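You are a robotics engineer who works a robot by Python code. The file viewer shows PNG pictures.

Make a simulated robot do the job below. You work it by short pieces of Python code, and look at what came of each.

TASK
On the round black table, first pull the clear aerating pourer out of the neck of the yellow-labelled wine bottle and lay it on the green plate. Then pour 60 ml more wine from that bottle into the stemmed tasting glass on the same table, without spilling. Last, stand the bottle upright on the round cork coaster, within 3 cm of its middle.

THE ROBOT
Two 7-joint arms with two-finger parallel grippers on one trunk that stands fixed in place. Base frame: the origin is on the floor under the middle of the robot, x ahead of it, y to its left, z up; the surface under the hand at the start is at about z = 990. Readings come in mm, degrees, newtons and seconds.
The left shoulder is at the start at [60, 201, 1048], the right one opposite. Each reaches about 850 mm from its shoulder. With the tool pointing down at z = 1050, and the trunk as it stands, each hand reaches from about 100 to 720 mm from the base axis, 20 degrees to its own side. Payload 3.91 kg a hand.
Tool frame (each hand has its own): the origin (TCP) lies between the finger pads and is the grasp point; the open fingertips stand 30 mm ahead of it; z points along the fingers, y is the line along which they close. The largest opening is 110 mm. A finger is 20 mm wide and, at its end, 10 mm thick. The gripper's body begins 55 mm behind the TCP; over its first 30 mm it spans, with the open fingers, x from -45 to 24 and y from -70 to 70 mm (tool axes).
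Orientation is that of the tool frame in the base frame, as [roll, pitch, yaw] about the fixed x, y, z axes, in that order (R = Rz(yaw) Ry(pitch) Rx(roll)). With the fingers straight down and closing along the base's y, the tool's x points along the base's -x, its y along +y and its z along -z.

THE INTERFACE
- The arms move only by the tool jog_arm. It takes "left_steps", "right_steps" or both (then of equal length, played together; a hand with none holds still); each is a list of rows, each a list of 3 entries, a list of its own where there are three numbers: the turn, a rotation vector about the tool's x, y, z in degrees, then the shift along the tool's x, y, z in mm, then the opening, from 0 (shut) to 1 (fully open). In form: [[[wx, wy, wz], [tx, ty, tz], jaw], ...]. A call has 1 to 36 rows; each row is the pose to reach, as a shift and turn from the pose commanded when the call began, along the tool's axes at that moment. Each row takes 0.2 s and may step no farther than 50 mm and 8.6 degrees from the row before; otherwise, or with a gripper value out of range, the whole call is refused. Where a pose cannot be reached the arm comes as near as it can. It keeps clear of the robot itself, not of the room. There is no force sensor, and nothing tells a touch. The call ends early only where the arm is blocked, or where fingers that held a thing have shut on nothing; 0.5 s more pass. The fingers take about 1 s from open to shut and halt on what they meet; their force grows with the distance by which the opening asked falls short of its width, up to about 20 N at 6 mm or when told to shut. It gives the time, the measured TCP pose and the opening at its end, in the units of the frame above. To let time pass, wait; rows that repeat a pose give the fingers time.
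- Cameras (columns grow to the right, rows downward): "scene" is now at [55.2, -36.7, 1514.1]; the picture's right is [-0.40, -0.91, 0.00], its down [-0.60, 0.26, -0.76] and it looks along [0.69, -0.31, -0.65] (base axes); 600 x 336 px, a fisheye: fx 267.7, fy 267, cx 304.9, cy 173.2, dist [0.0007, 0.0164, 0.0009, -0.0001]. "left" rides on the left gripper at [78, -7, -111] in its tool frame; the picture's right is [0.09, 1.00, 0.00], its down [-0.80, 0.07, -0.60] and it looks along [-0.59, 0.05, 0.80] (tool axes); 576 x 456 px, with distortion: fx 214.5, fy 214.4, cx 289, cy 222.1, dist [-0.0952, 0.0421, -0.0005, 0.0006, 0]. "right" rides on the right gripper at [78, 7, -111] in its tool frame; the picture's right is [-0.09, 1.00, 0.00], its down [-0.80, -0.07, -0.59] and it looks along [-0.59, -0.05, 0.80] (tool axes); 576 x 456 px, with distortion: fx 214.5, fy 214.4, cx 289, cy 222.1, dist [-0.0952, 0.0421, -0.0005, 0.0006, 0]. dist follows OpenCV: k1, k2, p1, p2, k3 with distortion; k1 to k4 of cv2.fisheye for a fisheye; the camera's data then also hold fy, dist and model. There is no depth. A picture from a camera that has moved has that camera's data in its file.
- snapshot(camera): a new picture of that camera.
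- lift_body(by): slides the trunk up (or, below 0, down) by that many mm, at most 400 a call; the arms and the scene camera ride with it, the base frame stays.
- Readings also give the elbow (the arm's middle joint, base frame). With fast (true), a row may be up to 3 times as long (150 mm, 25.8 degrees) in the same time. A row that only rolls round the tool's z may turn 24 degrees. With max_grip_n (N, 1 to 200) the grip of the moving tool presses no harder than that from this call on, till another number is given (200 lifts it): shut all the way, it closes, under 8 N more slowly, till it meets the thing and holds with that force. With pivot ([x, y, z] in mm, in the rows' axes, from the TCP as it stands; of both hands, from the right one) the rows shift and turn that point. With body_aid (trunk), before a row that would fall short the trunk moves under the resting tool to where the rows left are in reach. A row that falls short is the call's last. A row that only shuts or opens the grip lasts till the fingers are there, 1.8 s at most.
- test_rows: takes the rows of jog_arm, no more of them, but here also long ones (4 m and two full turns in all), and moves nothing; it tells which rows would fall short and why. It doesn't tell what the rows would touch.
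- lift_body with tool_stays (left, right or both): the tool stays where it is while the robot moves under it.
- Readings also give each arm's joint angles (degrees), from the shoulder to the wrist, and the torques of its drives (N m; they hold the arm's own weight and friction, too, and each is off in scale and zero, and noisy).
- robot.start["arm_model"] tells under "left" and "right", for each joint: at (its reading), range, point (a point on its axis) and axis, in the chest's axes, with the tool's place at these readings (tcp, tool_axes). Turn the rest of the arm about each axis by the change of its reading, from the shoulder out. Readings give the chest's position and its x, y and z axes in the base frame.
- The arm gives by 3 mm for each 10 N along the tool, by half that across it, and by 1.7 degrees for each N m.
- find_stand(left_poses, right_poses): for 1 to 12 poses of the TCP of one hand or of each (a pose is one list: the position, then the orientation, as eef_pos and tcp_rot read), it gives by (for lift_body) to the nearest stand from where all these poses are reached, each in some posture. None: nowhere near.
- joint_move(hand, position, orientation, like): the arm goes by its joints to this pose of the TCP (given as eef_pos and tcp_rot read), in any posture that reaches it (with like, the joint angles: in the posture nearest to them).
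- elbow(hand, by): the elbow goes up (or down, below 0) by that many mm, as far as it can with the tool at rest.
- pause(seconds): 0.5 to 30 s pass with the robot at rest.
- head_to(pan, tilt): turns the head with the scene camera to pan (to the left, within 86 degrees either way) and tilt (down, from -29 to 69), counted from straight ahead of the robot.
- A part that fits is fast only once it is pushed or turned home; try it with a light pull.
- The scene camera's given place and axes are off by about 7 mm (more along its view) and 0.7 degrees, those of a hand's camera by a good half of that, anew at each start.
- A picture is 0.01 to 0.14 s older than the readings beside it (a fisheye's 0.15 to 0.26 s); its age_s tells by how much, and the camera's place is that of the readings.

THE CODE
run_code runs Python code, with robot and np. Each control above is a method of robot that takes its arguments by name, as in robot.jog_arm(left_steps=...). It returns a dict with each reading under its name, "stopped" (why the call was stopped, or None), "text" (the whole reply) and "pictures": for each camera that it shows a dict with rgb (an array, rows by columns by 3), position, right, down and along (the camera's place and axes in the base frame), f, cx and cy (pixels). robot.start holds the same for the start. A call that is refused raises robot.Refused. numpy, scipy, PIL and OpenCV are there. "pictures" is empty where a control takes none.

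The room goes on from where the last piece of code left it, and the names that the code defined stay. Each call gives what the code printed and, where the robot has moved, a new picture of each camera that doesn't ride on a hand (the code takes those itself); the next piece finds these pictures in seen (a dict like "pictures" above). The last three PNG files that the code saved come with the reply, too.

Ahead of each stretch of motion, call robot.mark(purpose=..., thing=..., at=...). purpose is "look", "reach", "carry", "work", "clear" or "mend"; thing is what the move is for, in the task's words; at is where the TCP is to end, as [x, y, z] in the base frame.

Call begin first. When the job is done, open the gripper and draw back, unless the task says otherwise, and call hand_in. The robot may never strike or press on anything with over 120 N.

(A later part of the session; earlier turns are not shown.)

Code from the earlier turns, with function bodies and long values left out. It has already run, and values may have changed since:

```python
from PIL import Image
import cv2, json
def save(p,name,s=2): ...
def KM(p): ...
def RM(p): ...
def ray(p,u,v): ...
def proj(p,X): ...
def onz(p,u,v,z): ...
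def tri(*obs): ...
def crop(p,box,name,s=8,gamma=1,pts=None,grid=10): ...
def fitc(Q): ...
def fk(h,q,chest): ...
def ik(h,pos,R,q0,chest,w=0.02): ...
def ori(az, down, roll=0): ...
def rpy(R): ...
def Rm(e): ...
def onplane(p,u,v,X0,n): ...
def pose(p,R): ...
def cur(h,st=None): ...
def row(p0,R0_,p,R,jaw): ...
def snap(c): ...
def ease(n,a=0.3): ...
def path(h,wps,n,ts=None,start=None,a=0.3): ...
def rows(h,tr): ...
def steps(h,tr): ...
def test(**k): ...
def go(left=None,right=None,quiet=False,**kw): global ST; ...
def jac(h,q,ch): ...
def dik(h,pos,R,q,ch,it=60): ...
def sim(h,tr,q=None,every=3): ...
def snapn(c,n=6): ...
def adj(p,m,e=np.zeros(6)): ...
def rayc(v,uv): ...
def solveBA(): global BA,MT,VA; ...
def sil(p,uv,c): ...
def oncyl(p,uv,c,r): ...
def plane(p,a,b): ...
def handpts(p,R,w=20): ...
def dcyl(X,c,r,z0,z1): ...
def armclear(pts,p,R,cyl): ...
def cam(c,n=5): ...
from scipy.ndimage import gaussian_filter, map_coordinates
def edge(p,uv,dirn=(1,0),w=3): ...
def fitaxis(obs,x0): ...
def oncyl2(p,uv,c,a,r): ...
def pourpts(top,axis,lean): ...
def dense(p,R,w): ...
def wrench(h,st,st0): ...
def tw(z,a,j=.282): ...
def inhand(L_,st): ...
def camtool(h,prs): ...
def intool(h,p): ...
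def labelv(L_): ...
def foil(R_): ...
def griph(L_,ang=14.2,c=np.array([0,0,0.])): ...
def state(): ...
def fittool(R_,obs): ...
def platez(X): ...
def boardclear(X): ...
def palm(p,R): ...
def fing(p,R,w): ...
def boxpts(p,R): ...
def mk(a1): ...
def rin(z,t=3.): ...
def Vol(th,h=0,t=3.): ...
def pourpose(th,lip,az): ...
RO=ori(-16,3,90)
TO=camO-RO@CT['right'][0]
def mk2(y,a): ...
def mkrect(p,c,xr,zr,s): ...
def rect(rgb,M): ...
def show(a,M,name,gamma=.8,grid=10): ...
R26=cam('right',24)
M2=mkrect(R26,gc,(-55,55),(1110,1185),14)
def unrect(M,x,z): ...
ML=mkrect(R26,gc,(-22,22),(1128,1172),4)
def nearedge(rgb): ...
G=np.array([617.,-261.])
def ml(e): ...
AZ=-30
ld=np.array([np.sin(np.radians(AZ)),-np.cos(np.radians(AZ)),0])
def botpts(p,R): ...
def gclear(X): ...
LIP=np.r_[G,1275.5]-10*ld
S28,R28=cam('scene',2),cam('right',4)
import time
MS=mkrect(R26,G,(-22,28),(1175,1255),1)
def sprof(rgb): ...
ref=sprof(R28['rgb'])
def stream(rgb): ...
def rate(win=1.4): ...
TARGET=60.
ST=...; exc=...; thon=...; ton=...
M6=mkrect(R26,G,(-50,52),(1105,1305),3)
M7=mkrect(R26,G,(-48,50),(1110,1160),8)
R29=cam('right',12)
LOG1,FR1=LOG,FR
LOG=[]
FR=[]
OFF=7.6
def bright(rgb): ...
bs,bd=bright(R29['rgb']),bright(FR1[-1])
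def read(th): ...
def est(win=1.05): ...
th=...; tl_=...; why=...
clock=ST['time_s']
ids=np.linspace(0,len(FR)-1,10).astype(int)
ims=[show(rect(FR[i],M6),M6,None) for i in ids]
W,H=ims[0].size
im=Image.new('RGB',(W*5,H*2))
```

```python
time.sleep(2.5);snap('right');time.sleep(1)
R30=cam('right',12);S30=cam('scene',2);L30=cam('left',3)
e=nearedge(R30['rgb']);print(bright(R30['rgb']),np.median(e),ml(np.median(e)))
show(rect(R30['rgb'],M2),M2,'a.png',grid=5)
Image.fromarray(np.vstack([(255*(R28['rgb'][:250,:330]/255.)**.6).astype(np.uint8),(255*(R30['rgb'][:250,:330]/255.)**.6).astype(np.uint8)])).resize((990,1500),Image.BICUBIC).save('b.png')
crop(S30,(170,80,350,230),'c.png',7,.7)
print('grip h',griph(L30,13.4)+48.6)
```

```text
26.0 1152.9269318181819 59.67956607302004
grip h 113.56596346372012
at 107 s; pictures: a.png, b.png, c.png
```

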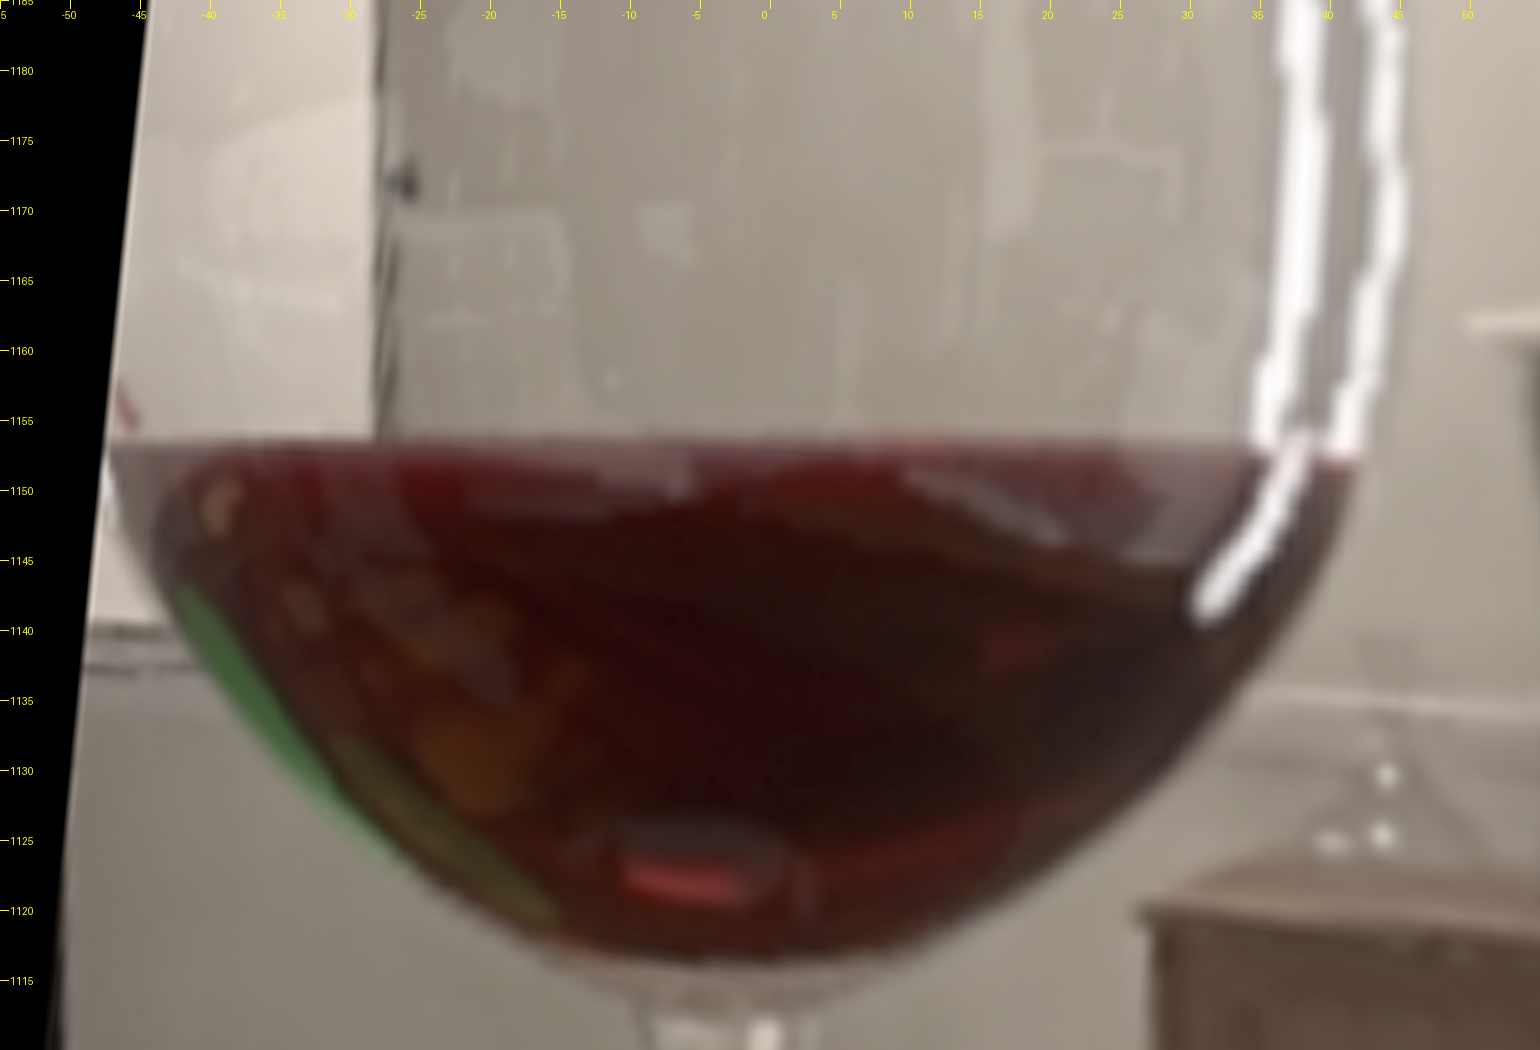

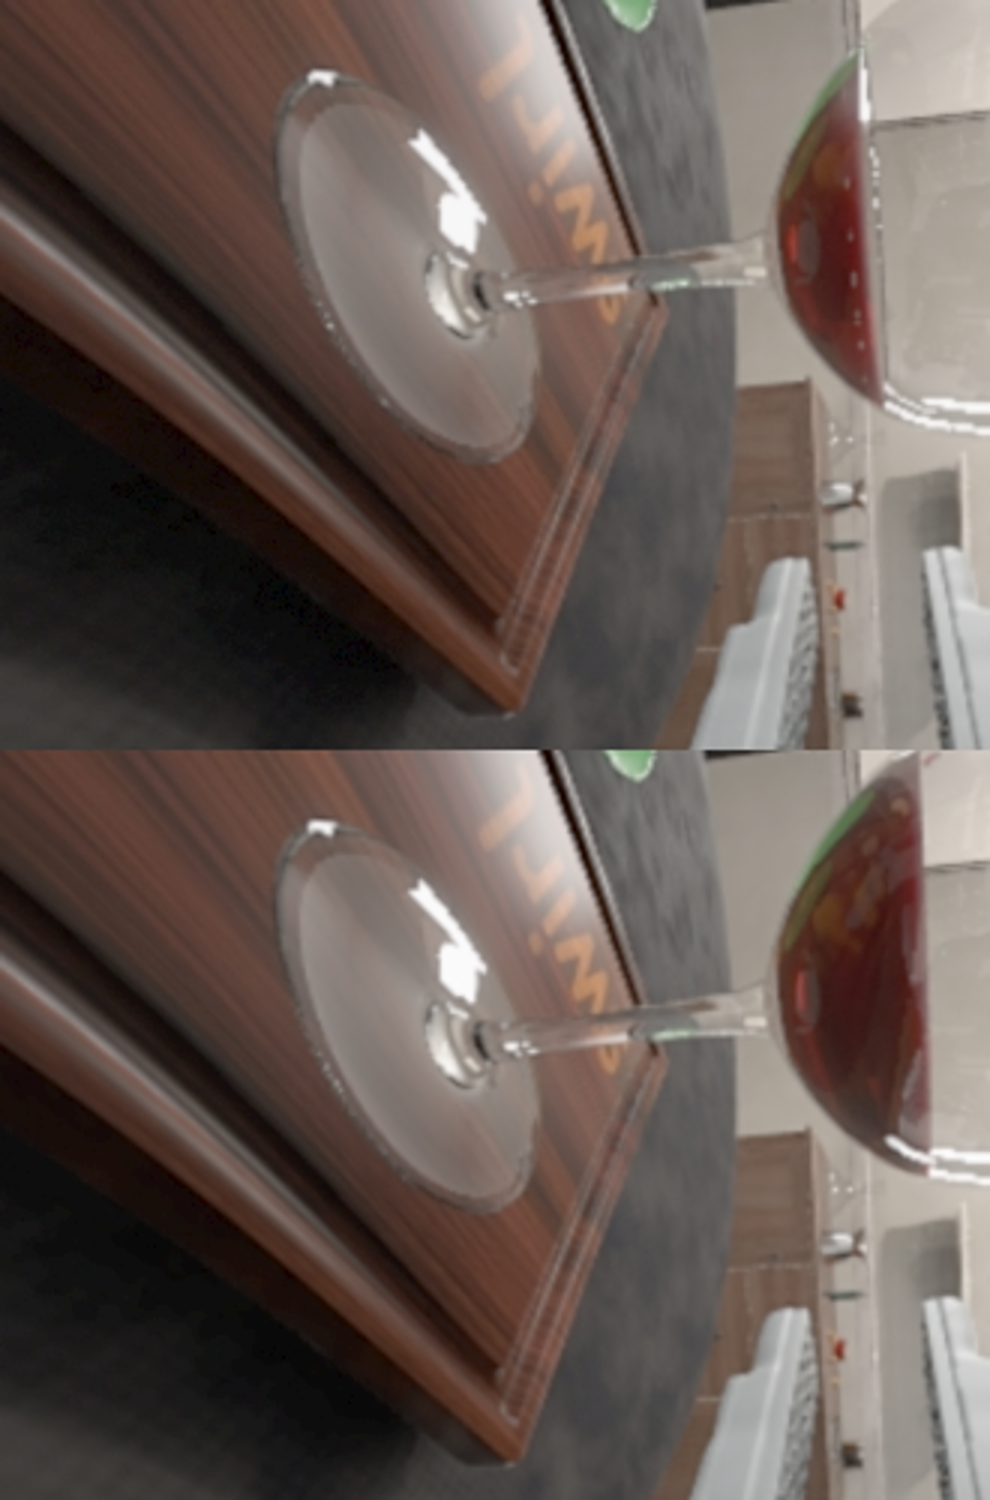

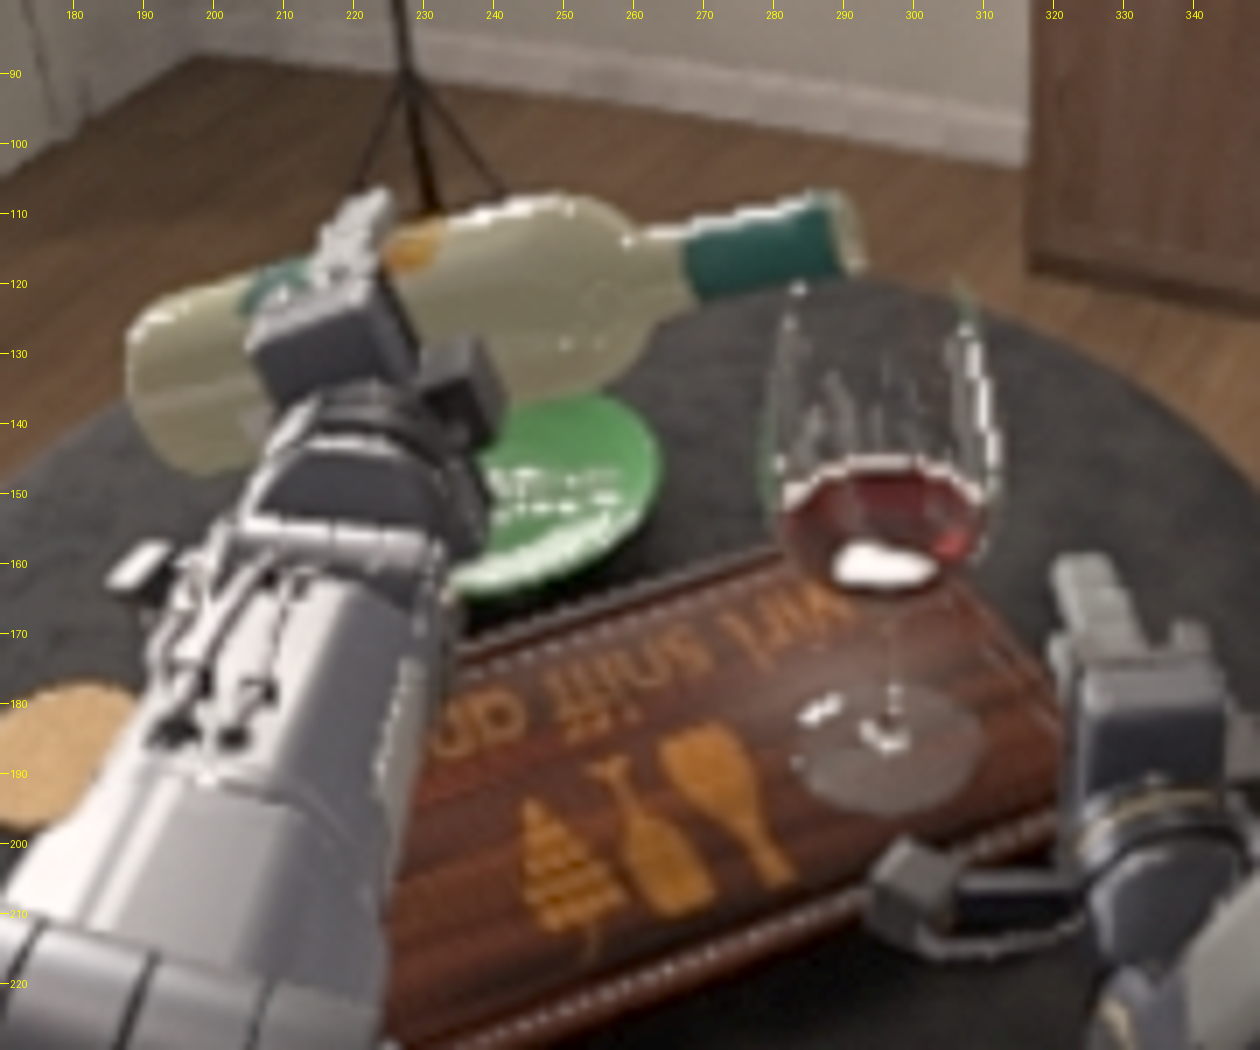

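```python
CO=np.array([807.3,113.7]);RC=ori(-7,13.2);TC=np.r_[CO,1106.3]
w1=pourpose(60,np.r_[G,1312]-32*ld,AZ)
tl=path('left',[w1,([795,92,1185],ori(-9,13.2,4),0),(TC+[0,0,16],RC,0)],32,ts=[0,.16,.76,1],a=.25)
test(left=tl);sim('left',tl,every=4)
def bclear(X):
    a=np.maximum(X[:,0]-(760.6-(X[:,1]+50.4)*.083),X[:,1]-(39+(X[:,0]-521)*.065));b=X[:,2]-1026.5
    return np.where((a>0)&(b>0),np.hypot(a,b),np.maximum(a,b)).min()
cl=np.array([(gclear(botpts(*w[:2])),bclear(botpts(*w[:2])),bclear(dense(*w[:2],73))) for w in tl]);print(cl.T.round())
assert cl.min()>11
robot.mark(purpose='carry',thing='yellow-labelled wine bottle to the round cork coaster',at=[float(x) for x in TC])
go(left=tl)
S31,L31=cam('scene',2),cam('left',3);ST31=ST
cring=[[CO[0]+52.2*np.cos(a),CO[1]+52.2*np.sin(a),994.5] for a in np.linspace(0,6.28,40)]
crop(S31,(120,80,260,230),'a.png',7,.7,pts=cring);crop(L31,(0,0,576,300),'b.png',2,.7,pts=cring)
print('grip h',griph(L31,13.4)+48.6)
```

```text
{'left': (np.float64(17.2), np.float64(4.5))}
every row is in reach
3 [ 712.8  -95.1 1233.8] q [-52.8  61.1 -44.2  72.9  10.3 -19.5 -59.5] e 0.0 0.0 elb [ 241.2   34.9 1377.9] wr [ 518.   -33.5 1251. ]
7 [ 717.1  -87.1 1225.8] q [-48.1  58.2 -36.9  72.6  10.  -18.  -53.8] e 0.0 0.0 elb [ 254.3   60.5 1384.1] wr [ 524.1  -23.  1251.4]
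11 [ 733.9  -48.4 1217.5] q [-39.9  55.  -28.6  72.4  10.7 -17.4 -45.9] e 0.0 0.0 elb [ 274.5   99.6 1386.6] wr [ 540.    10.3 1249. ]
15 [ 759.3   11.7 1208.5] q [-29.6  52.7 -20.3  70.7  11.3 -15.7 -37.5] e 0.0 0.0 elb [ 296.   145.7 1381.6] wr [ 563.6   59.8 1246. ]
19 [ 783.7   68.1 1196.5] q [-20.7  52.5 -14.3  67.2  13.  -12.9 -30.7] e 0.0 0.0 elb [ 313.2  181.6 1369.3] wr [ 586.9  105.1 1240.3]
23 [ 798.    97.7 1177.7] q [-16.   54.2 -11.5  64.7  14.8 -12.5 -27.1] e 0.1 0.0 elb [ 325.8  196.8 1355.3] wr [ 600.7  127.3 1225. ]
27 [ 805.3  111.  1140.4] q [-11.6  57.5  -7.5  64.4  12.  -16.4 -25.3] e 0.0 0.0 elb [ 341.5  208.6 1334. ] wr [ 607.5  136.8 1187.4]
31 [ 807.3  113.7 1122.3] q [-10.2  59.2  -6.3  64.2  11.  -18.3 -24.5] e 0.0 0.0 elb [ 348.2  211.2 1323.7] wr [ 609.2  138.1 1169.1]
[[ 15.  17.  20.  25.  30.  37.  45.  55.  68.  83. 101. 119. 139. 159. 180. 200. 221. 240. 259. 275. 289. 300. 308. 314. 320. 324. 328. 331. 333.
  334. 335. 335.]
 [142. 140. 136. 132. 126. 120. 113. 106.  99.  92.  86.  80.  75.  71.  67.  64.  61.  58.  57.  55.  53.  52.  49.  45.  40.  36.  34.  34.  34.
   35.  35.  35.]
 [140. 140. 139. 138. 137. 136. 136. 132. 125. 119. 114. 109. 104. 100.  97.  95.  94.  93.  93.  93.  92.  91.  89.  85.  79.  74.  68.  64.  60.
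   58.  57.  57.]]
left at [ 806.7  112.  1121.8] err [-0.6 -1.7 -0.5] [-0.13, 0.52, -0.08] w 72.3 q [-10.9, 58.8, -6.9, 64.6, 11.4, -18.0, -24.2] tq [-9.64, -25.54, 2.53, -11.54, -0.38, -2.88, 0.01] elbow [342.9, 211.0, 1325.7]
t 117.4 stopped None chest [4.2, -0.1, 1142.8]
grip h 113.56596346372012
at 117 s; pictures: scene, a.png, b.png
```

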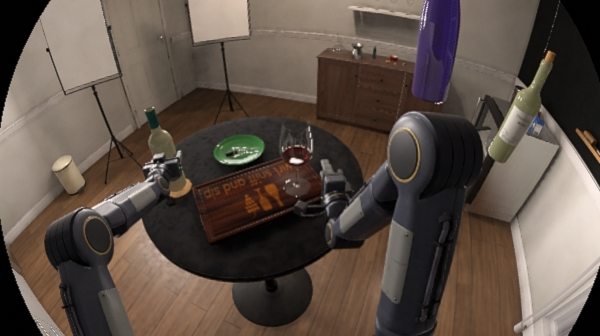

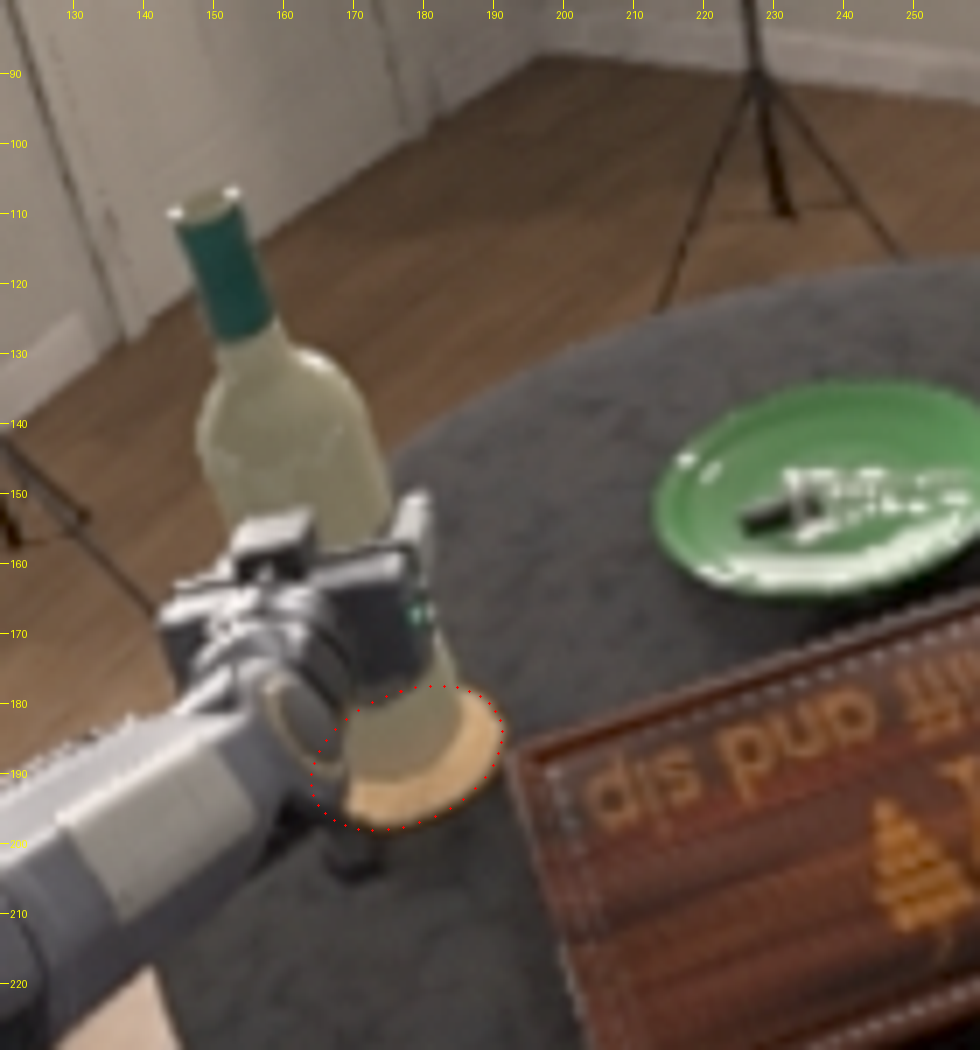

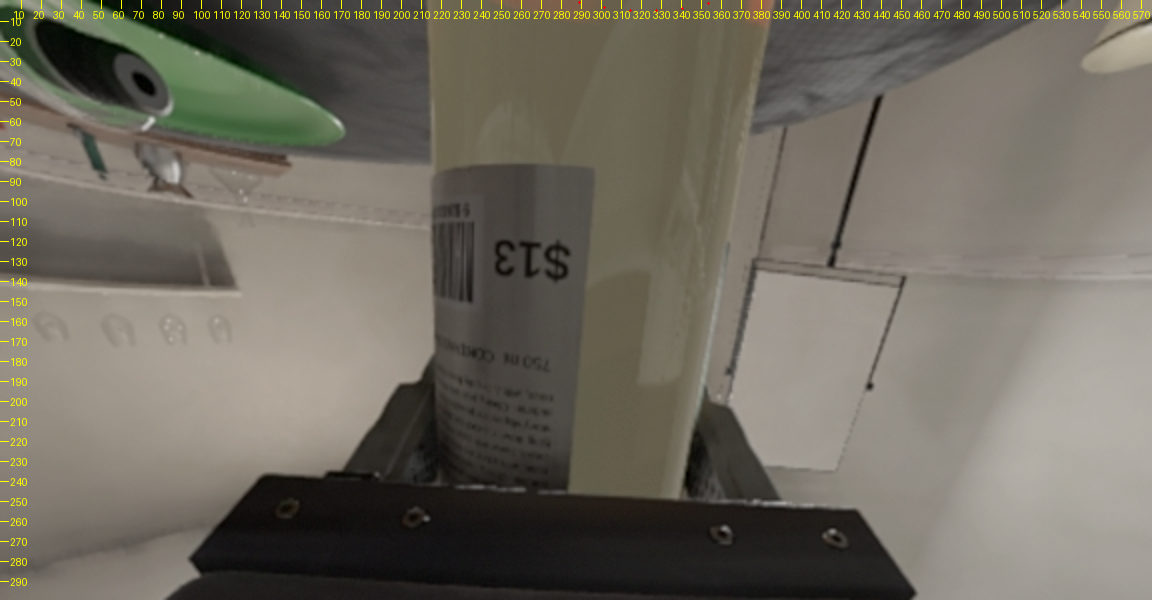

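```python
TC=np.array([808.3,115,1104.5]);RC=ori(-7,13.4)
go(left=path('left',[(TC,RC,0)],8,a=.45))
F=wrench('left',ST,ST31);print(F)
for _ in range(4):
    if F[2]<-6: break
    TC=TC-[0,0,1.8];go(left=[(TC,RC,0)]);F=wrench('left',ST,ST31);print(F)
S32=cam('scene',2);crop(S32,(120,80,260,230),'a.png',7,.7,pts=cring+[[CO[0]+36.5*np.cos(a),CO[1]+36.5*np.sin(a),994.5] for a in np.linspace(0,6.28,40)])
```

```text
left at [ 805.3  112.9 1109.6] err [-3.  -2.1  5.1] [-0.09, 0.62, -0.08] w 72.3 q [-10.0, 60.0, -6.3, 64.5, 10.4, -18.8, -23.8] tq [-5.74, -19.8, 1.81, -7.33, -0.15, -1.47, -0.05] elbow [347.7, 216.6, 1319.4]
t 119.2 stopped None chest [2.4, -1.4, 1142.6]
[-1.7  1.5 -8.2]
at 119 s; pictures: scene, a.png
```

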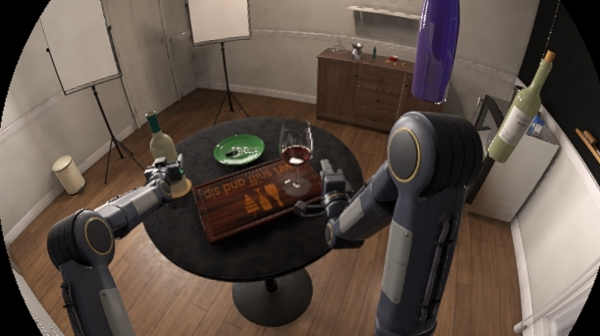

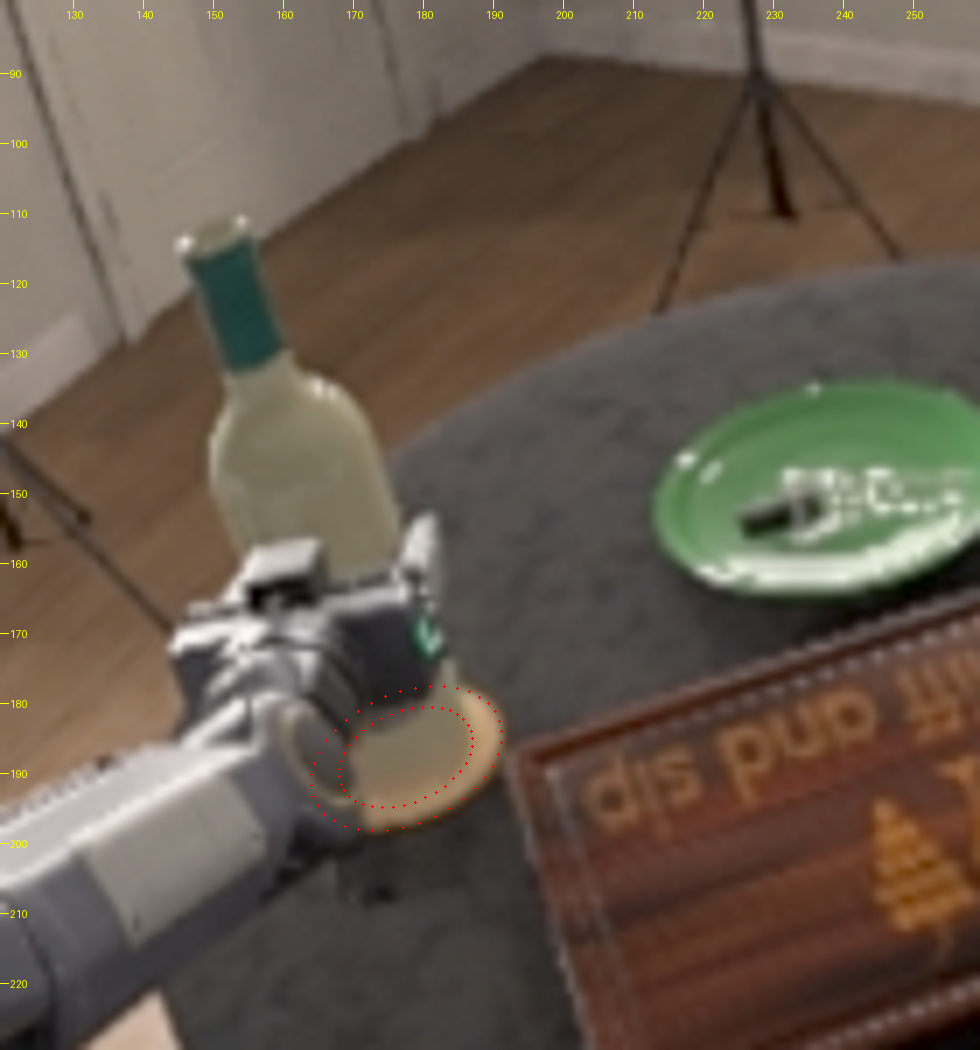

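```python
hz=np.array([np.cos(np.radians(-7)),np.sin(np.radians(-7)),0]);TC1=TC+[0,0,2]
TE=TC1-150*hz+[0,22,65]
tl=[(TC,RC,.85),(TC1,RC,1),(TC1,RC,1)]+path('left',[(TC1-80*hz+[0,0,20],RC,1),(TE,RC,1)],11,start=(TC1,RC,1))
tr=[(TO,RO,.245)]*3+path('right',[(TO-55*RO[:,2]+[0,-15,25],RO,1)],11)
test(left=tl,right=tr)
robot.mark(purpose='clear',thing='yellow-labelled wine bottle',at=[float(x) for x in TE])
go(tl,tr)
S33,L33,R33=cam('scene',3),cam('left',6),cam('right',6)
crop(S33,(120,80,350,250),'a.png',6,.7);save(L33,'b.png',2);save(R33,'c.png',2)
```

```text
{'left': (np.float64(19.9), np.float64(0.0)), 'right': (np.float64(6.9), np.float64(0.0))}
every row is in reach
left at [ 656.   153.8 1172.4] err [-3.4 -1.5  0.9] [0.26, 0.57, 0.18] w 109.9 q [-10.5, 32.2, -4.5, 102.8, 8.4, -29.6, -24.5] tq [-4.72, -12.82, 2.94, -6.06, -0.23, -1.07, 0.07] elbow [235.9, 272.9, 1425.9]
right at [ 473.5 -307.1 1167.6] err [-2.1  2.4  0.6] [0.12, 0.07, -0.1] w 107.5 q [-17.4, 14.9, -29.0, 139.8, 6.3, -65.1, 75.0] tq [-3.51, -6.08, 0.67, -4.24, -0.28, -1.21, 0.17] elbow [143.6, -287.7, 1458.4]
t 123.7 stopped None chest [2.3, 0.6, 1144.5]
at 124 s; pictures: scene, a.png, b.png, c.png
```

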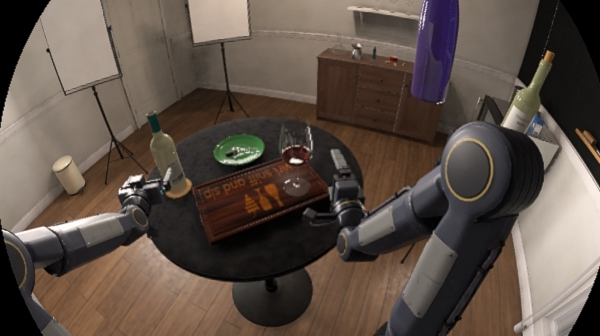

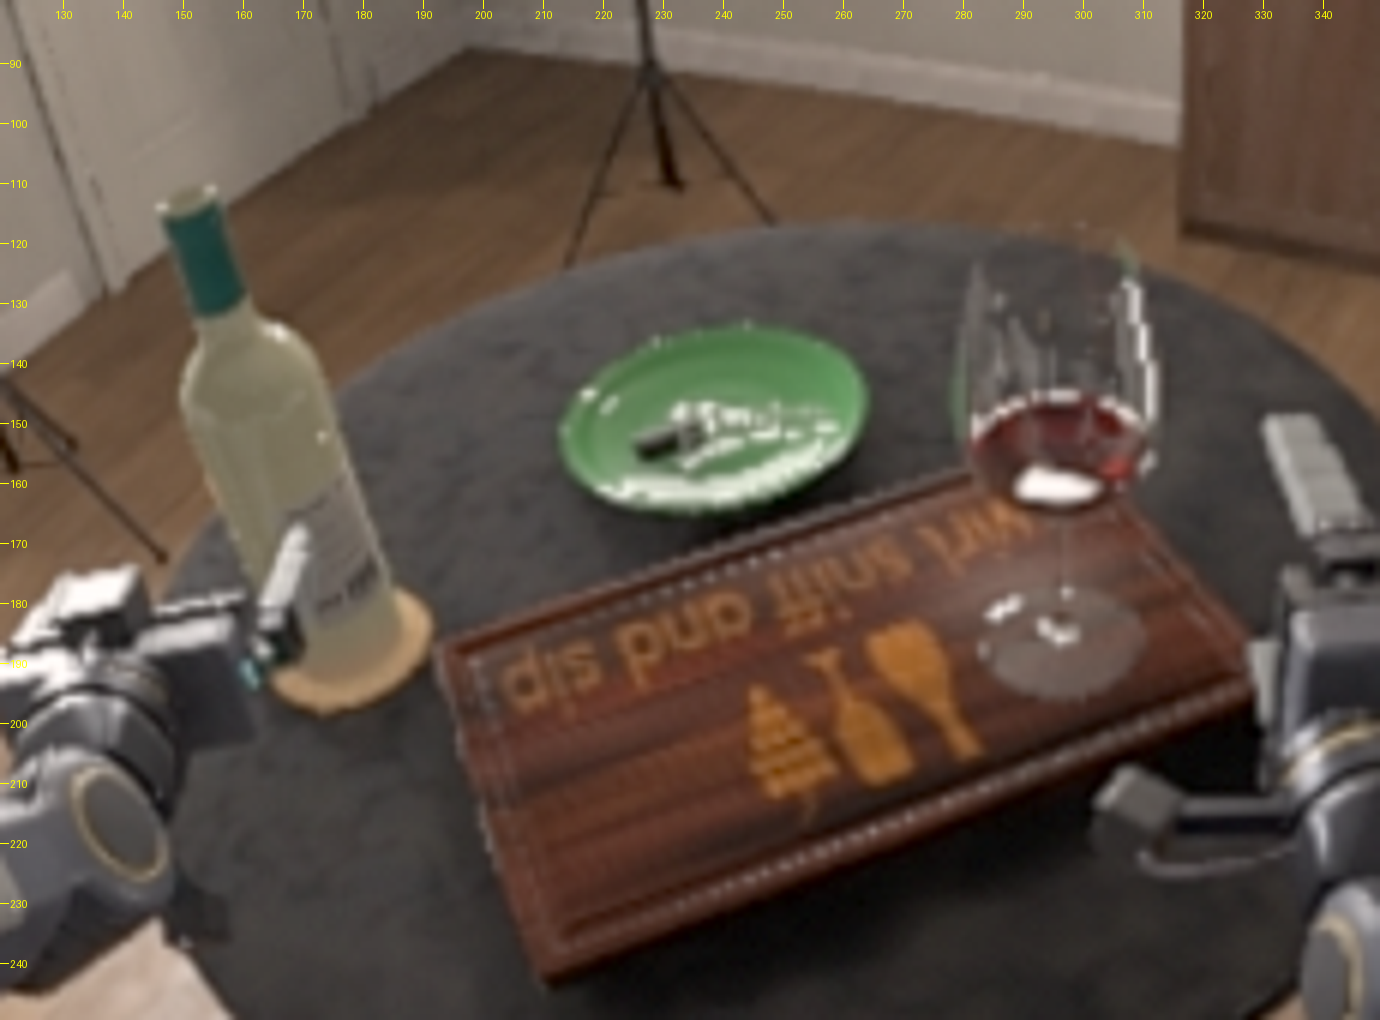

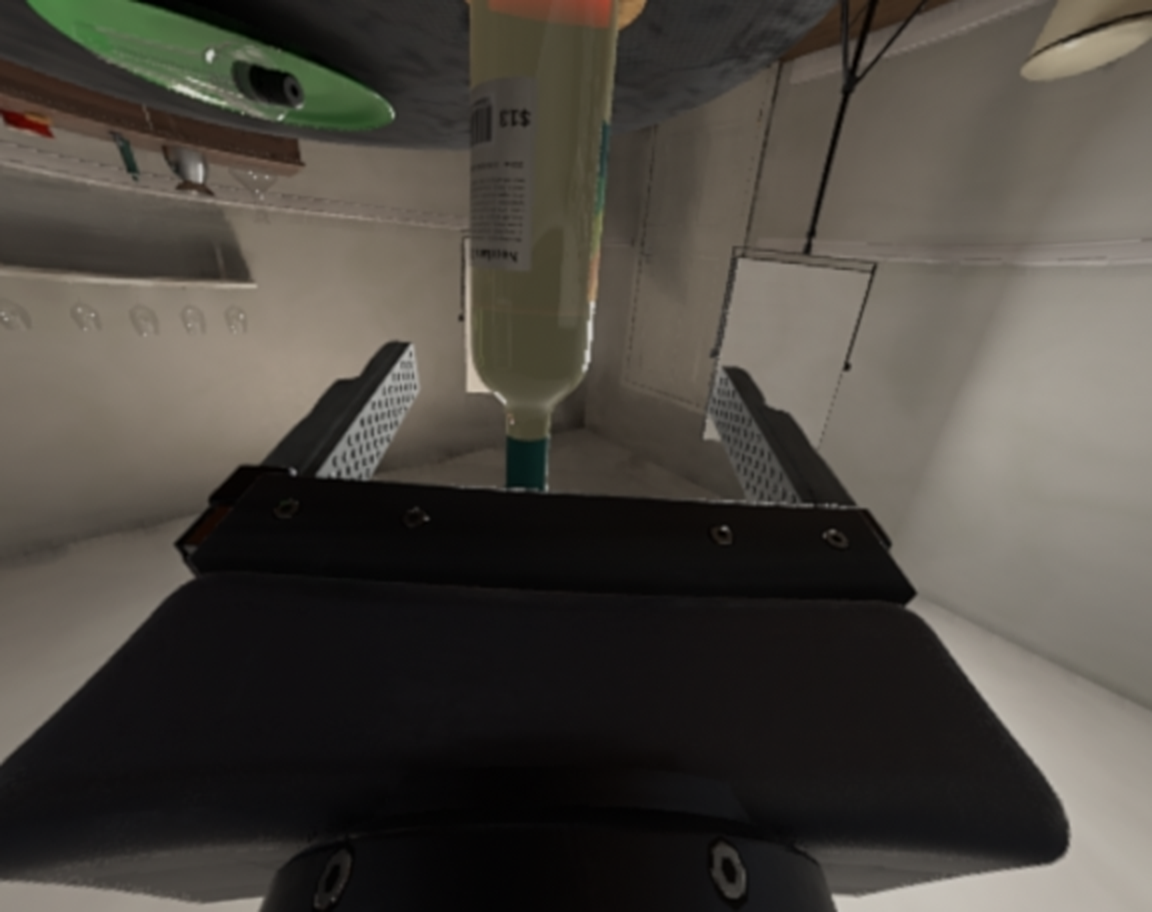

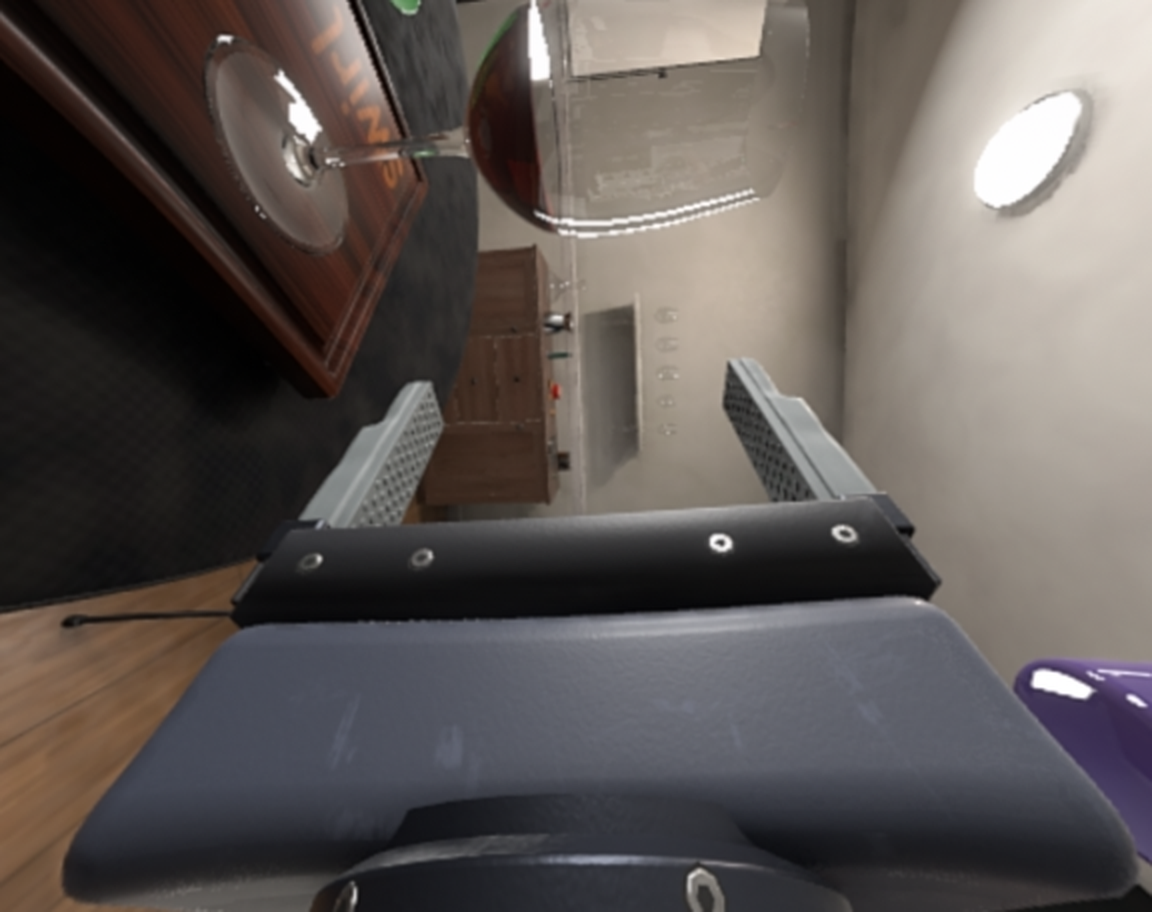

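```python
o=[(L33,edge(L33,uv,w=2.5),37.8) for uv in [(235.5,25),(235,85),(235.5,150),(307.5,30),(305.5,55),(297.5,158)]]+[(L33,edge(L33,uv,w=2),14.2) for uv in [(253.3,230),(273.5,230)]]
o+=[(S33,edge(S33,uv,w=1.5),r) for uv,r in [((152,153),37.8),((157,168),37.8),((175.5,150),37.8),((182,170),37.8),((149,123),14.2),((158,121),14.2)]]
c,a=fitaxis(o,[807,113,0,0]);b=c+a*(995-1138)/a[2];print(b,np.degrees(a[:2]),np.linalg.norm(b[:2]-CO))
print('scene',fitc([onz(S33,*uv,995.5) for uv in [(168.5,192),(172,194.2),(177,194),(182,191.5),(186,187),(186.3,183)]]),fitc([onz(S33,*uv,995.5) for uv in [(165,194.5),(170,198),(176,198.3),(184,195),(189.5,190),(191.7,184),(189,179)]]))
ims=[]
for p,cc,z0 in((VA['L2'],BA['bot'][:2],1025.7),(L33,c[:2],996)):
    M=mkrect(p,cc,(-45,45),(z0+110,z0+260),6);x=rect(p['rgb'],M).astype(float);ims.append(show((x-40)*3.2,M,None,1,5));print(M['D'],M['zc'])
im=Image.new('RGB',(1080,900));im.paste(ims[0],(0,0));im.paste(ims[1],(540,0));im.save('a.png')
```

```text
[-0.   0.  -0.2 -0.3 -0.1  0.5 -0.1 -0.4  0.8  0.4  0.5  0.4 -1.1 -0.7]
[801.2 112.7 995. ] [ 0.8 -0.1] 6.173791001180462
scene (array([810.5, 115.9]), np.float64(36.5), np.float64(0.47)) (array([807. , 113.5]), np.float64(53.3), np.float64(0.62))
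256.1687928424973 1111.1726692827485
278.5757414976182 1123.6865327428643
at 124 s; pictures: a.png
```

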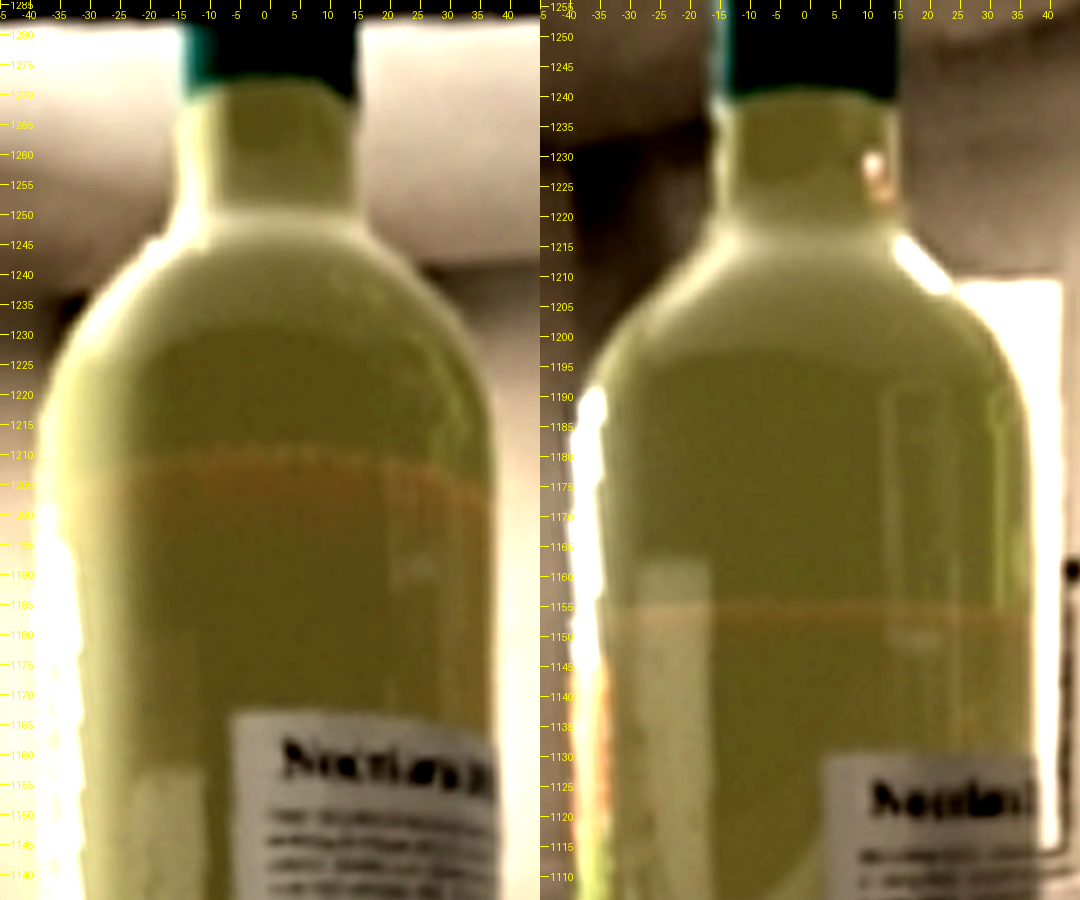

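Request:
hand_in()

```text
Handed in.
```

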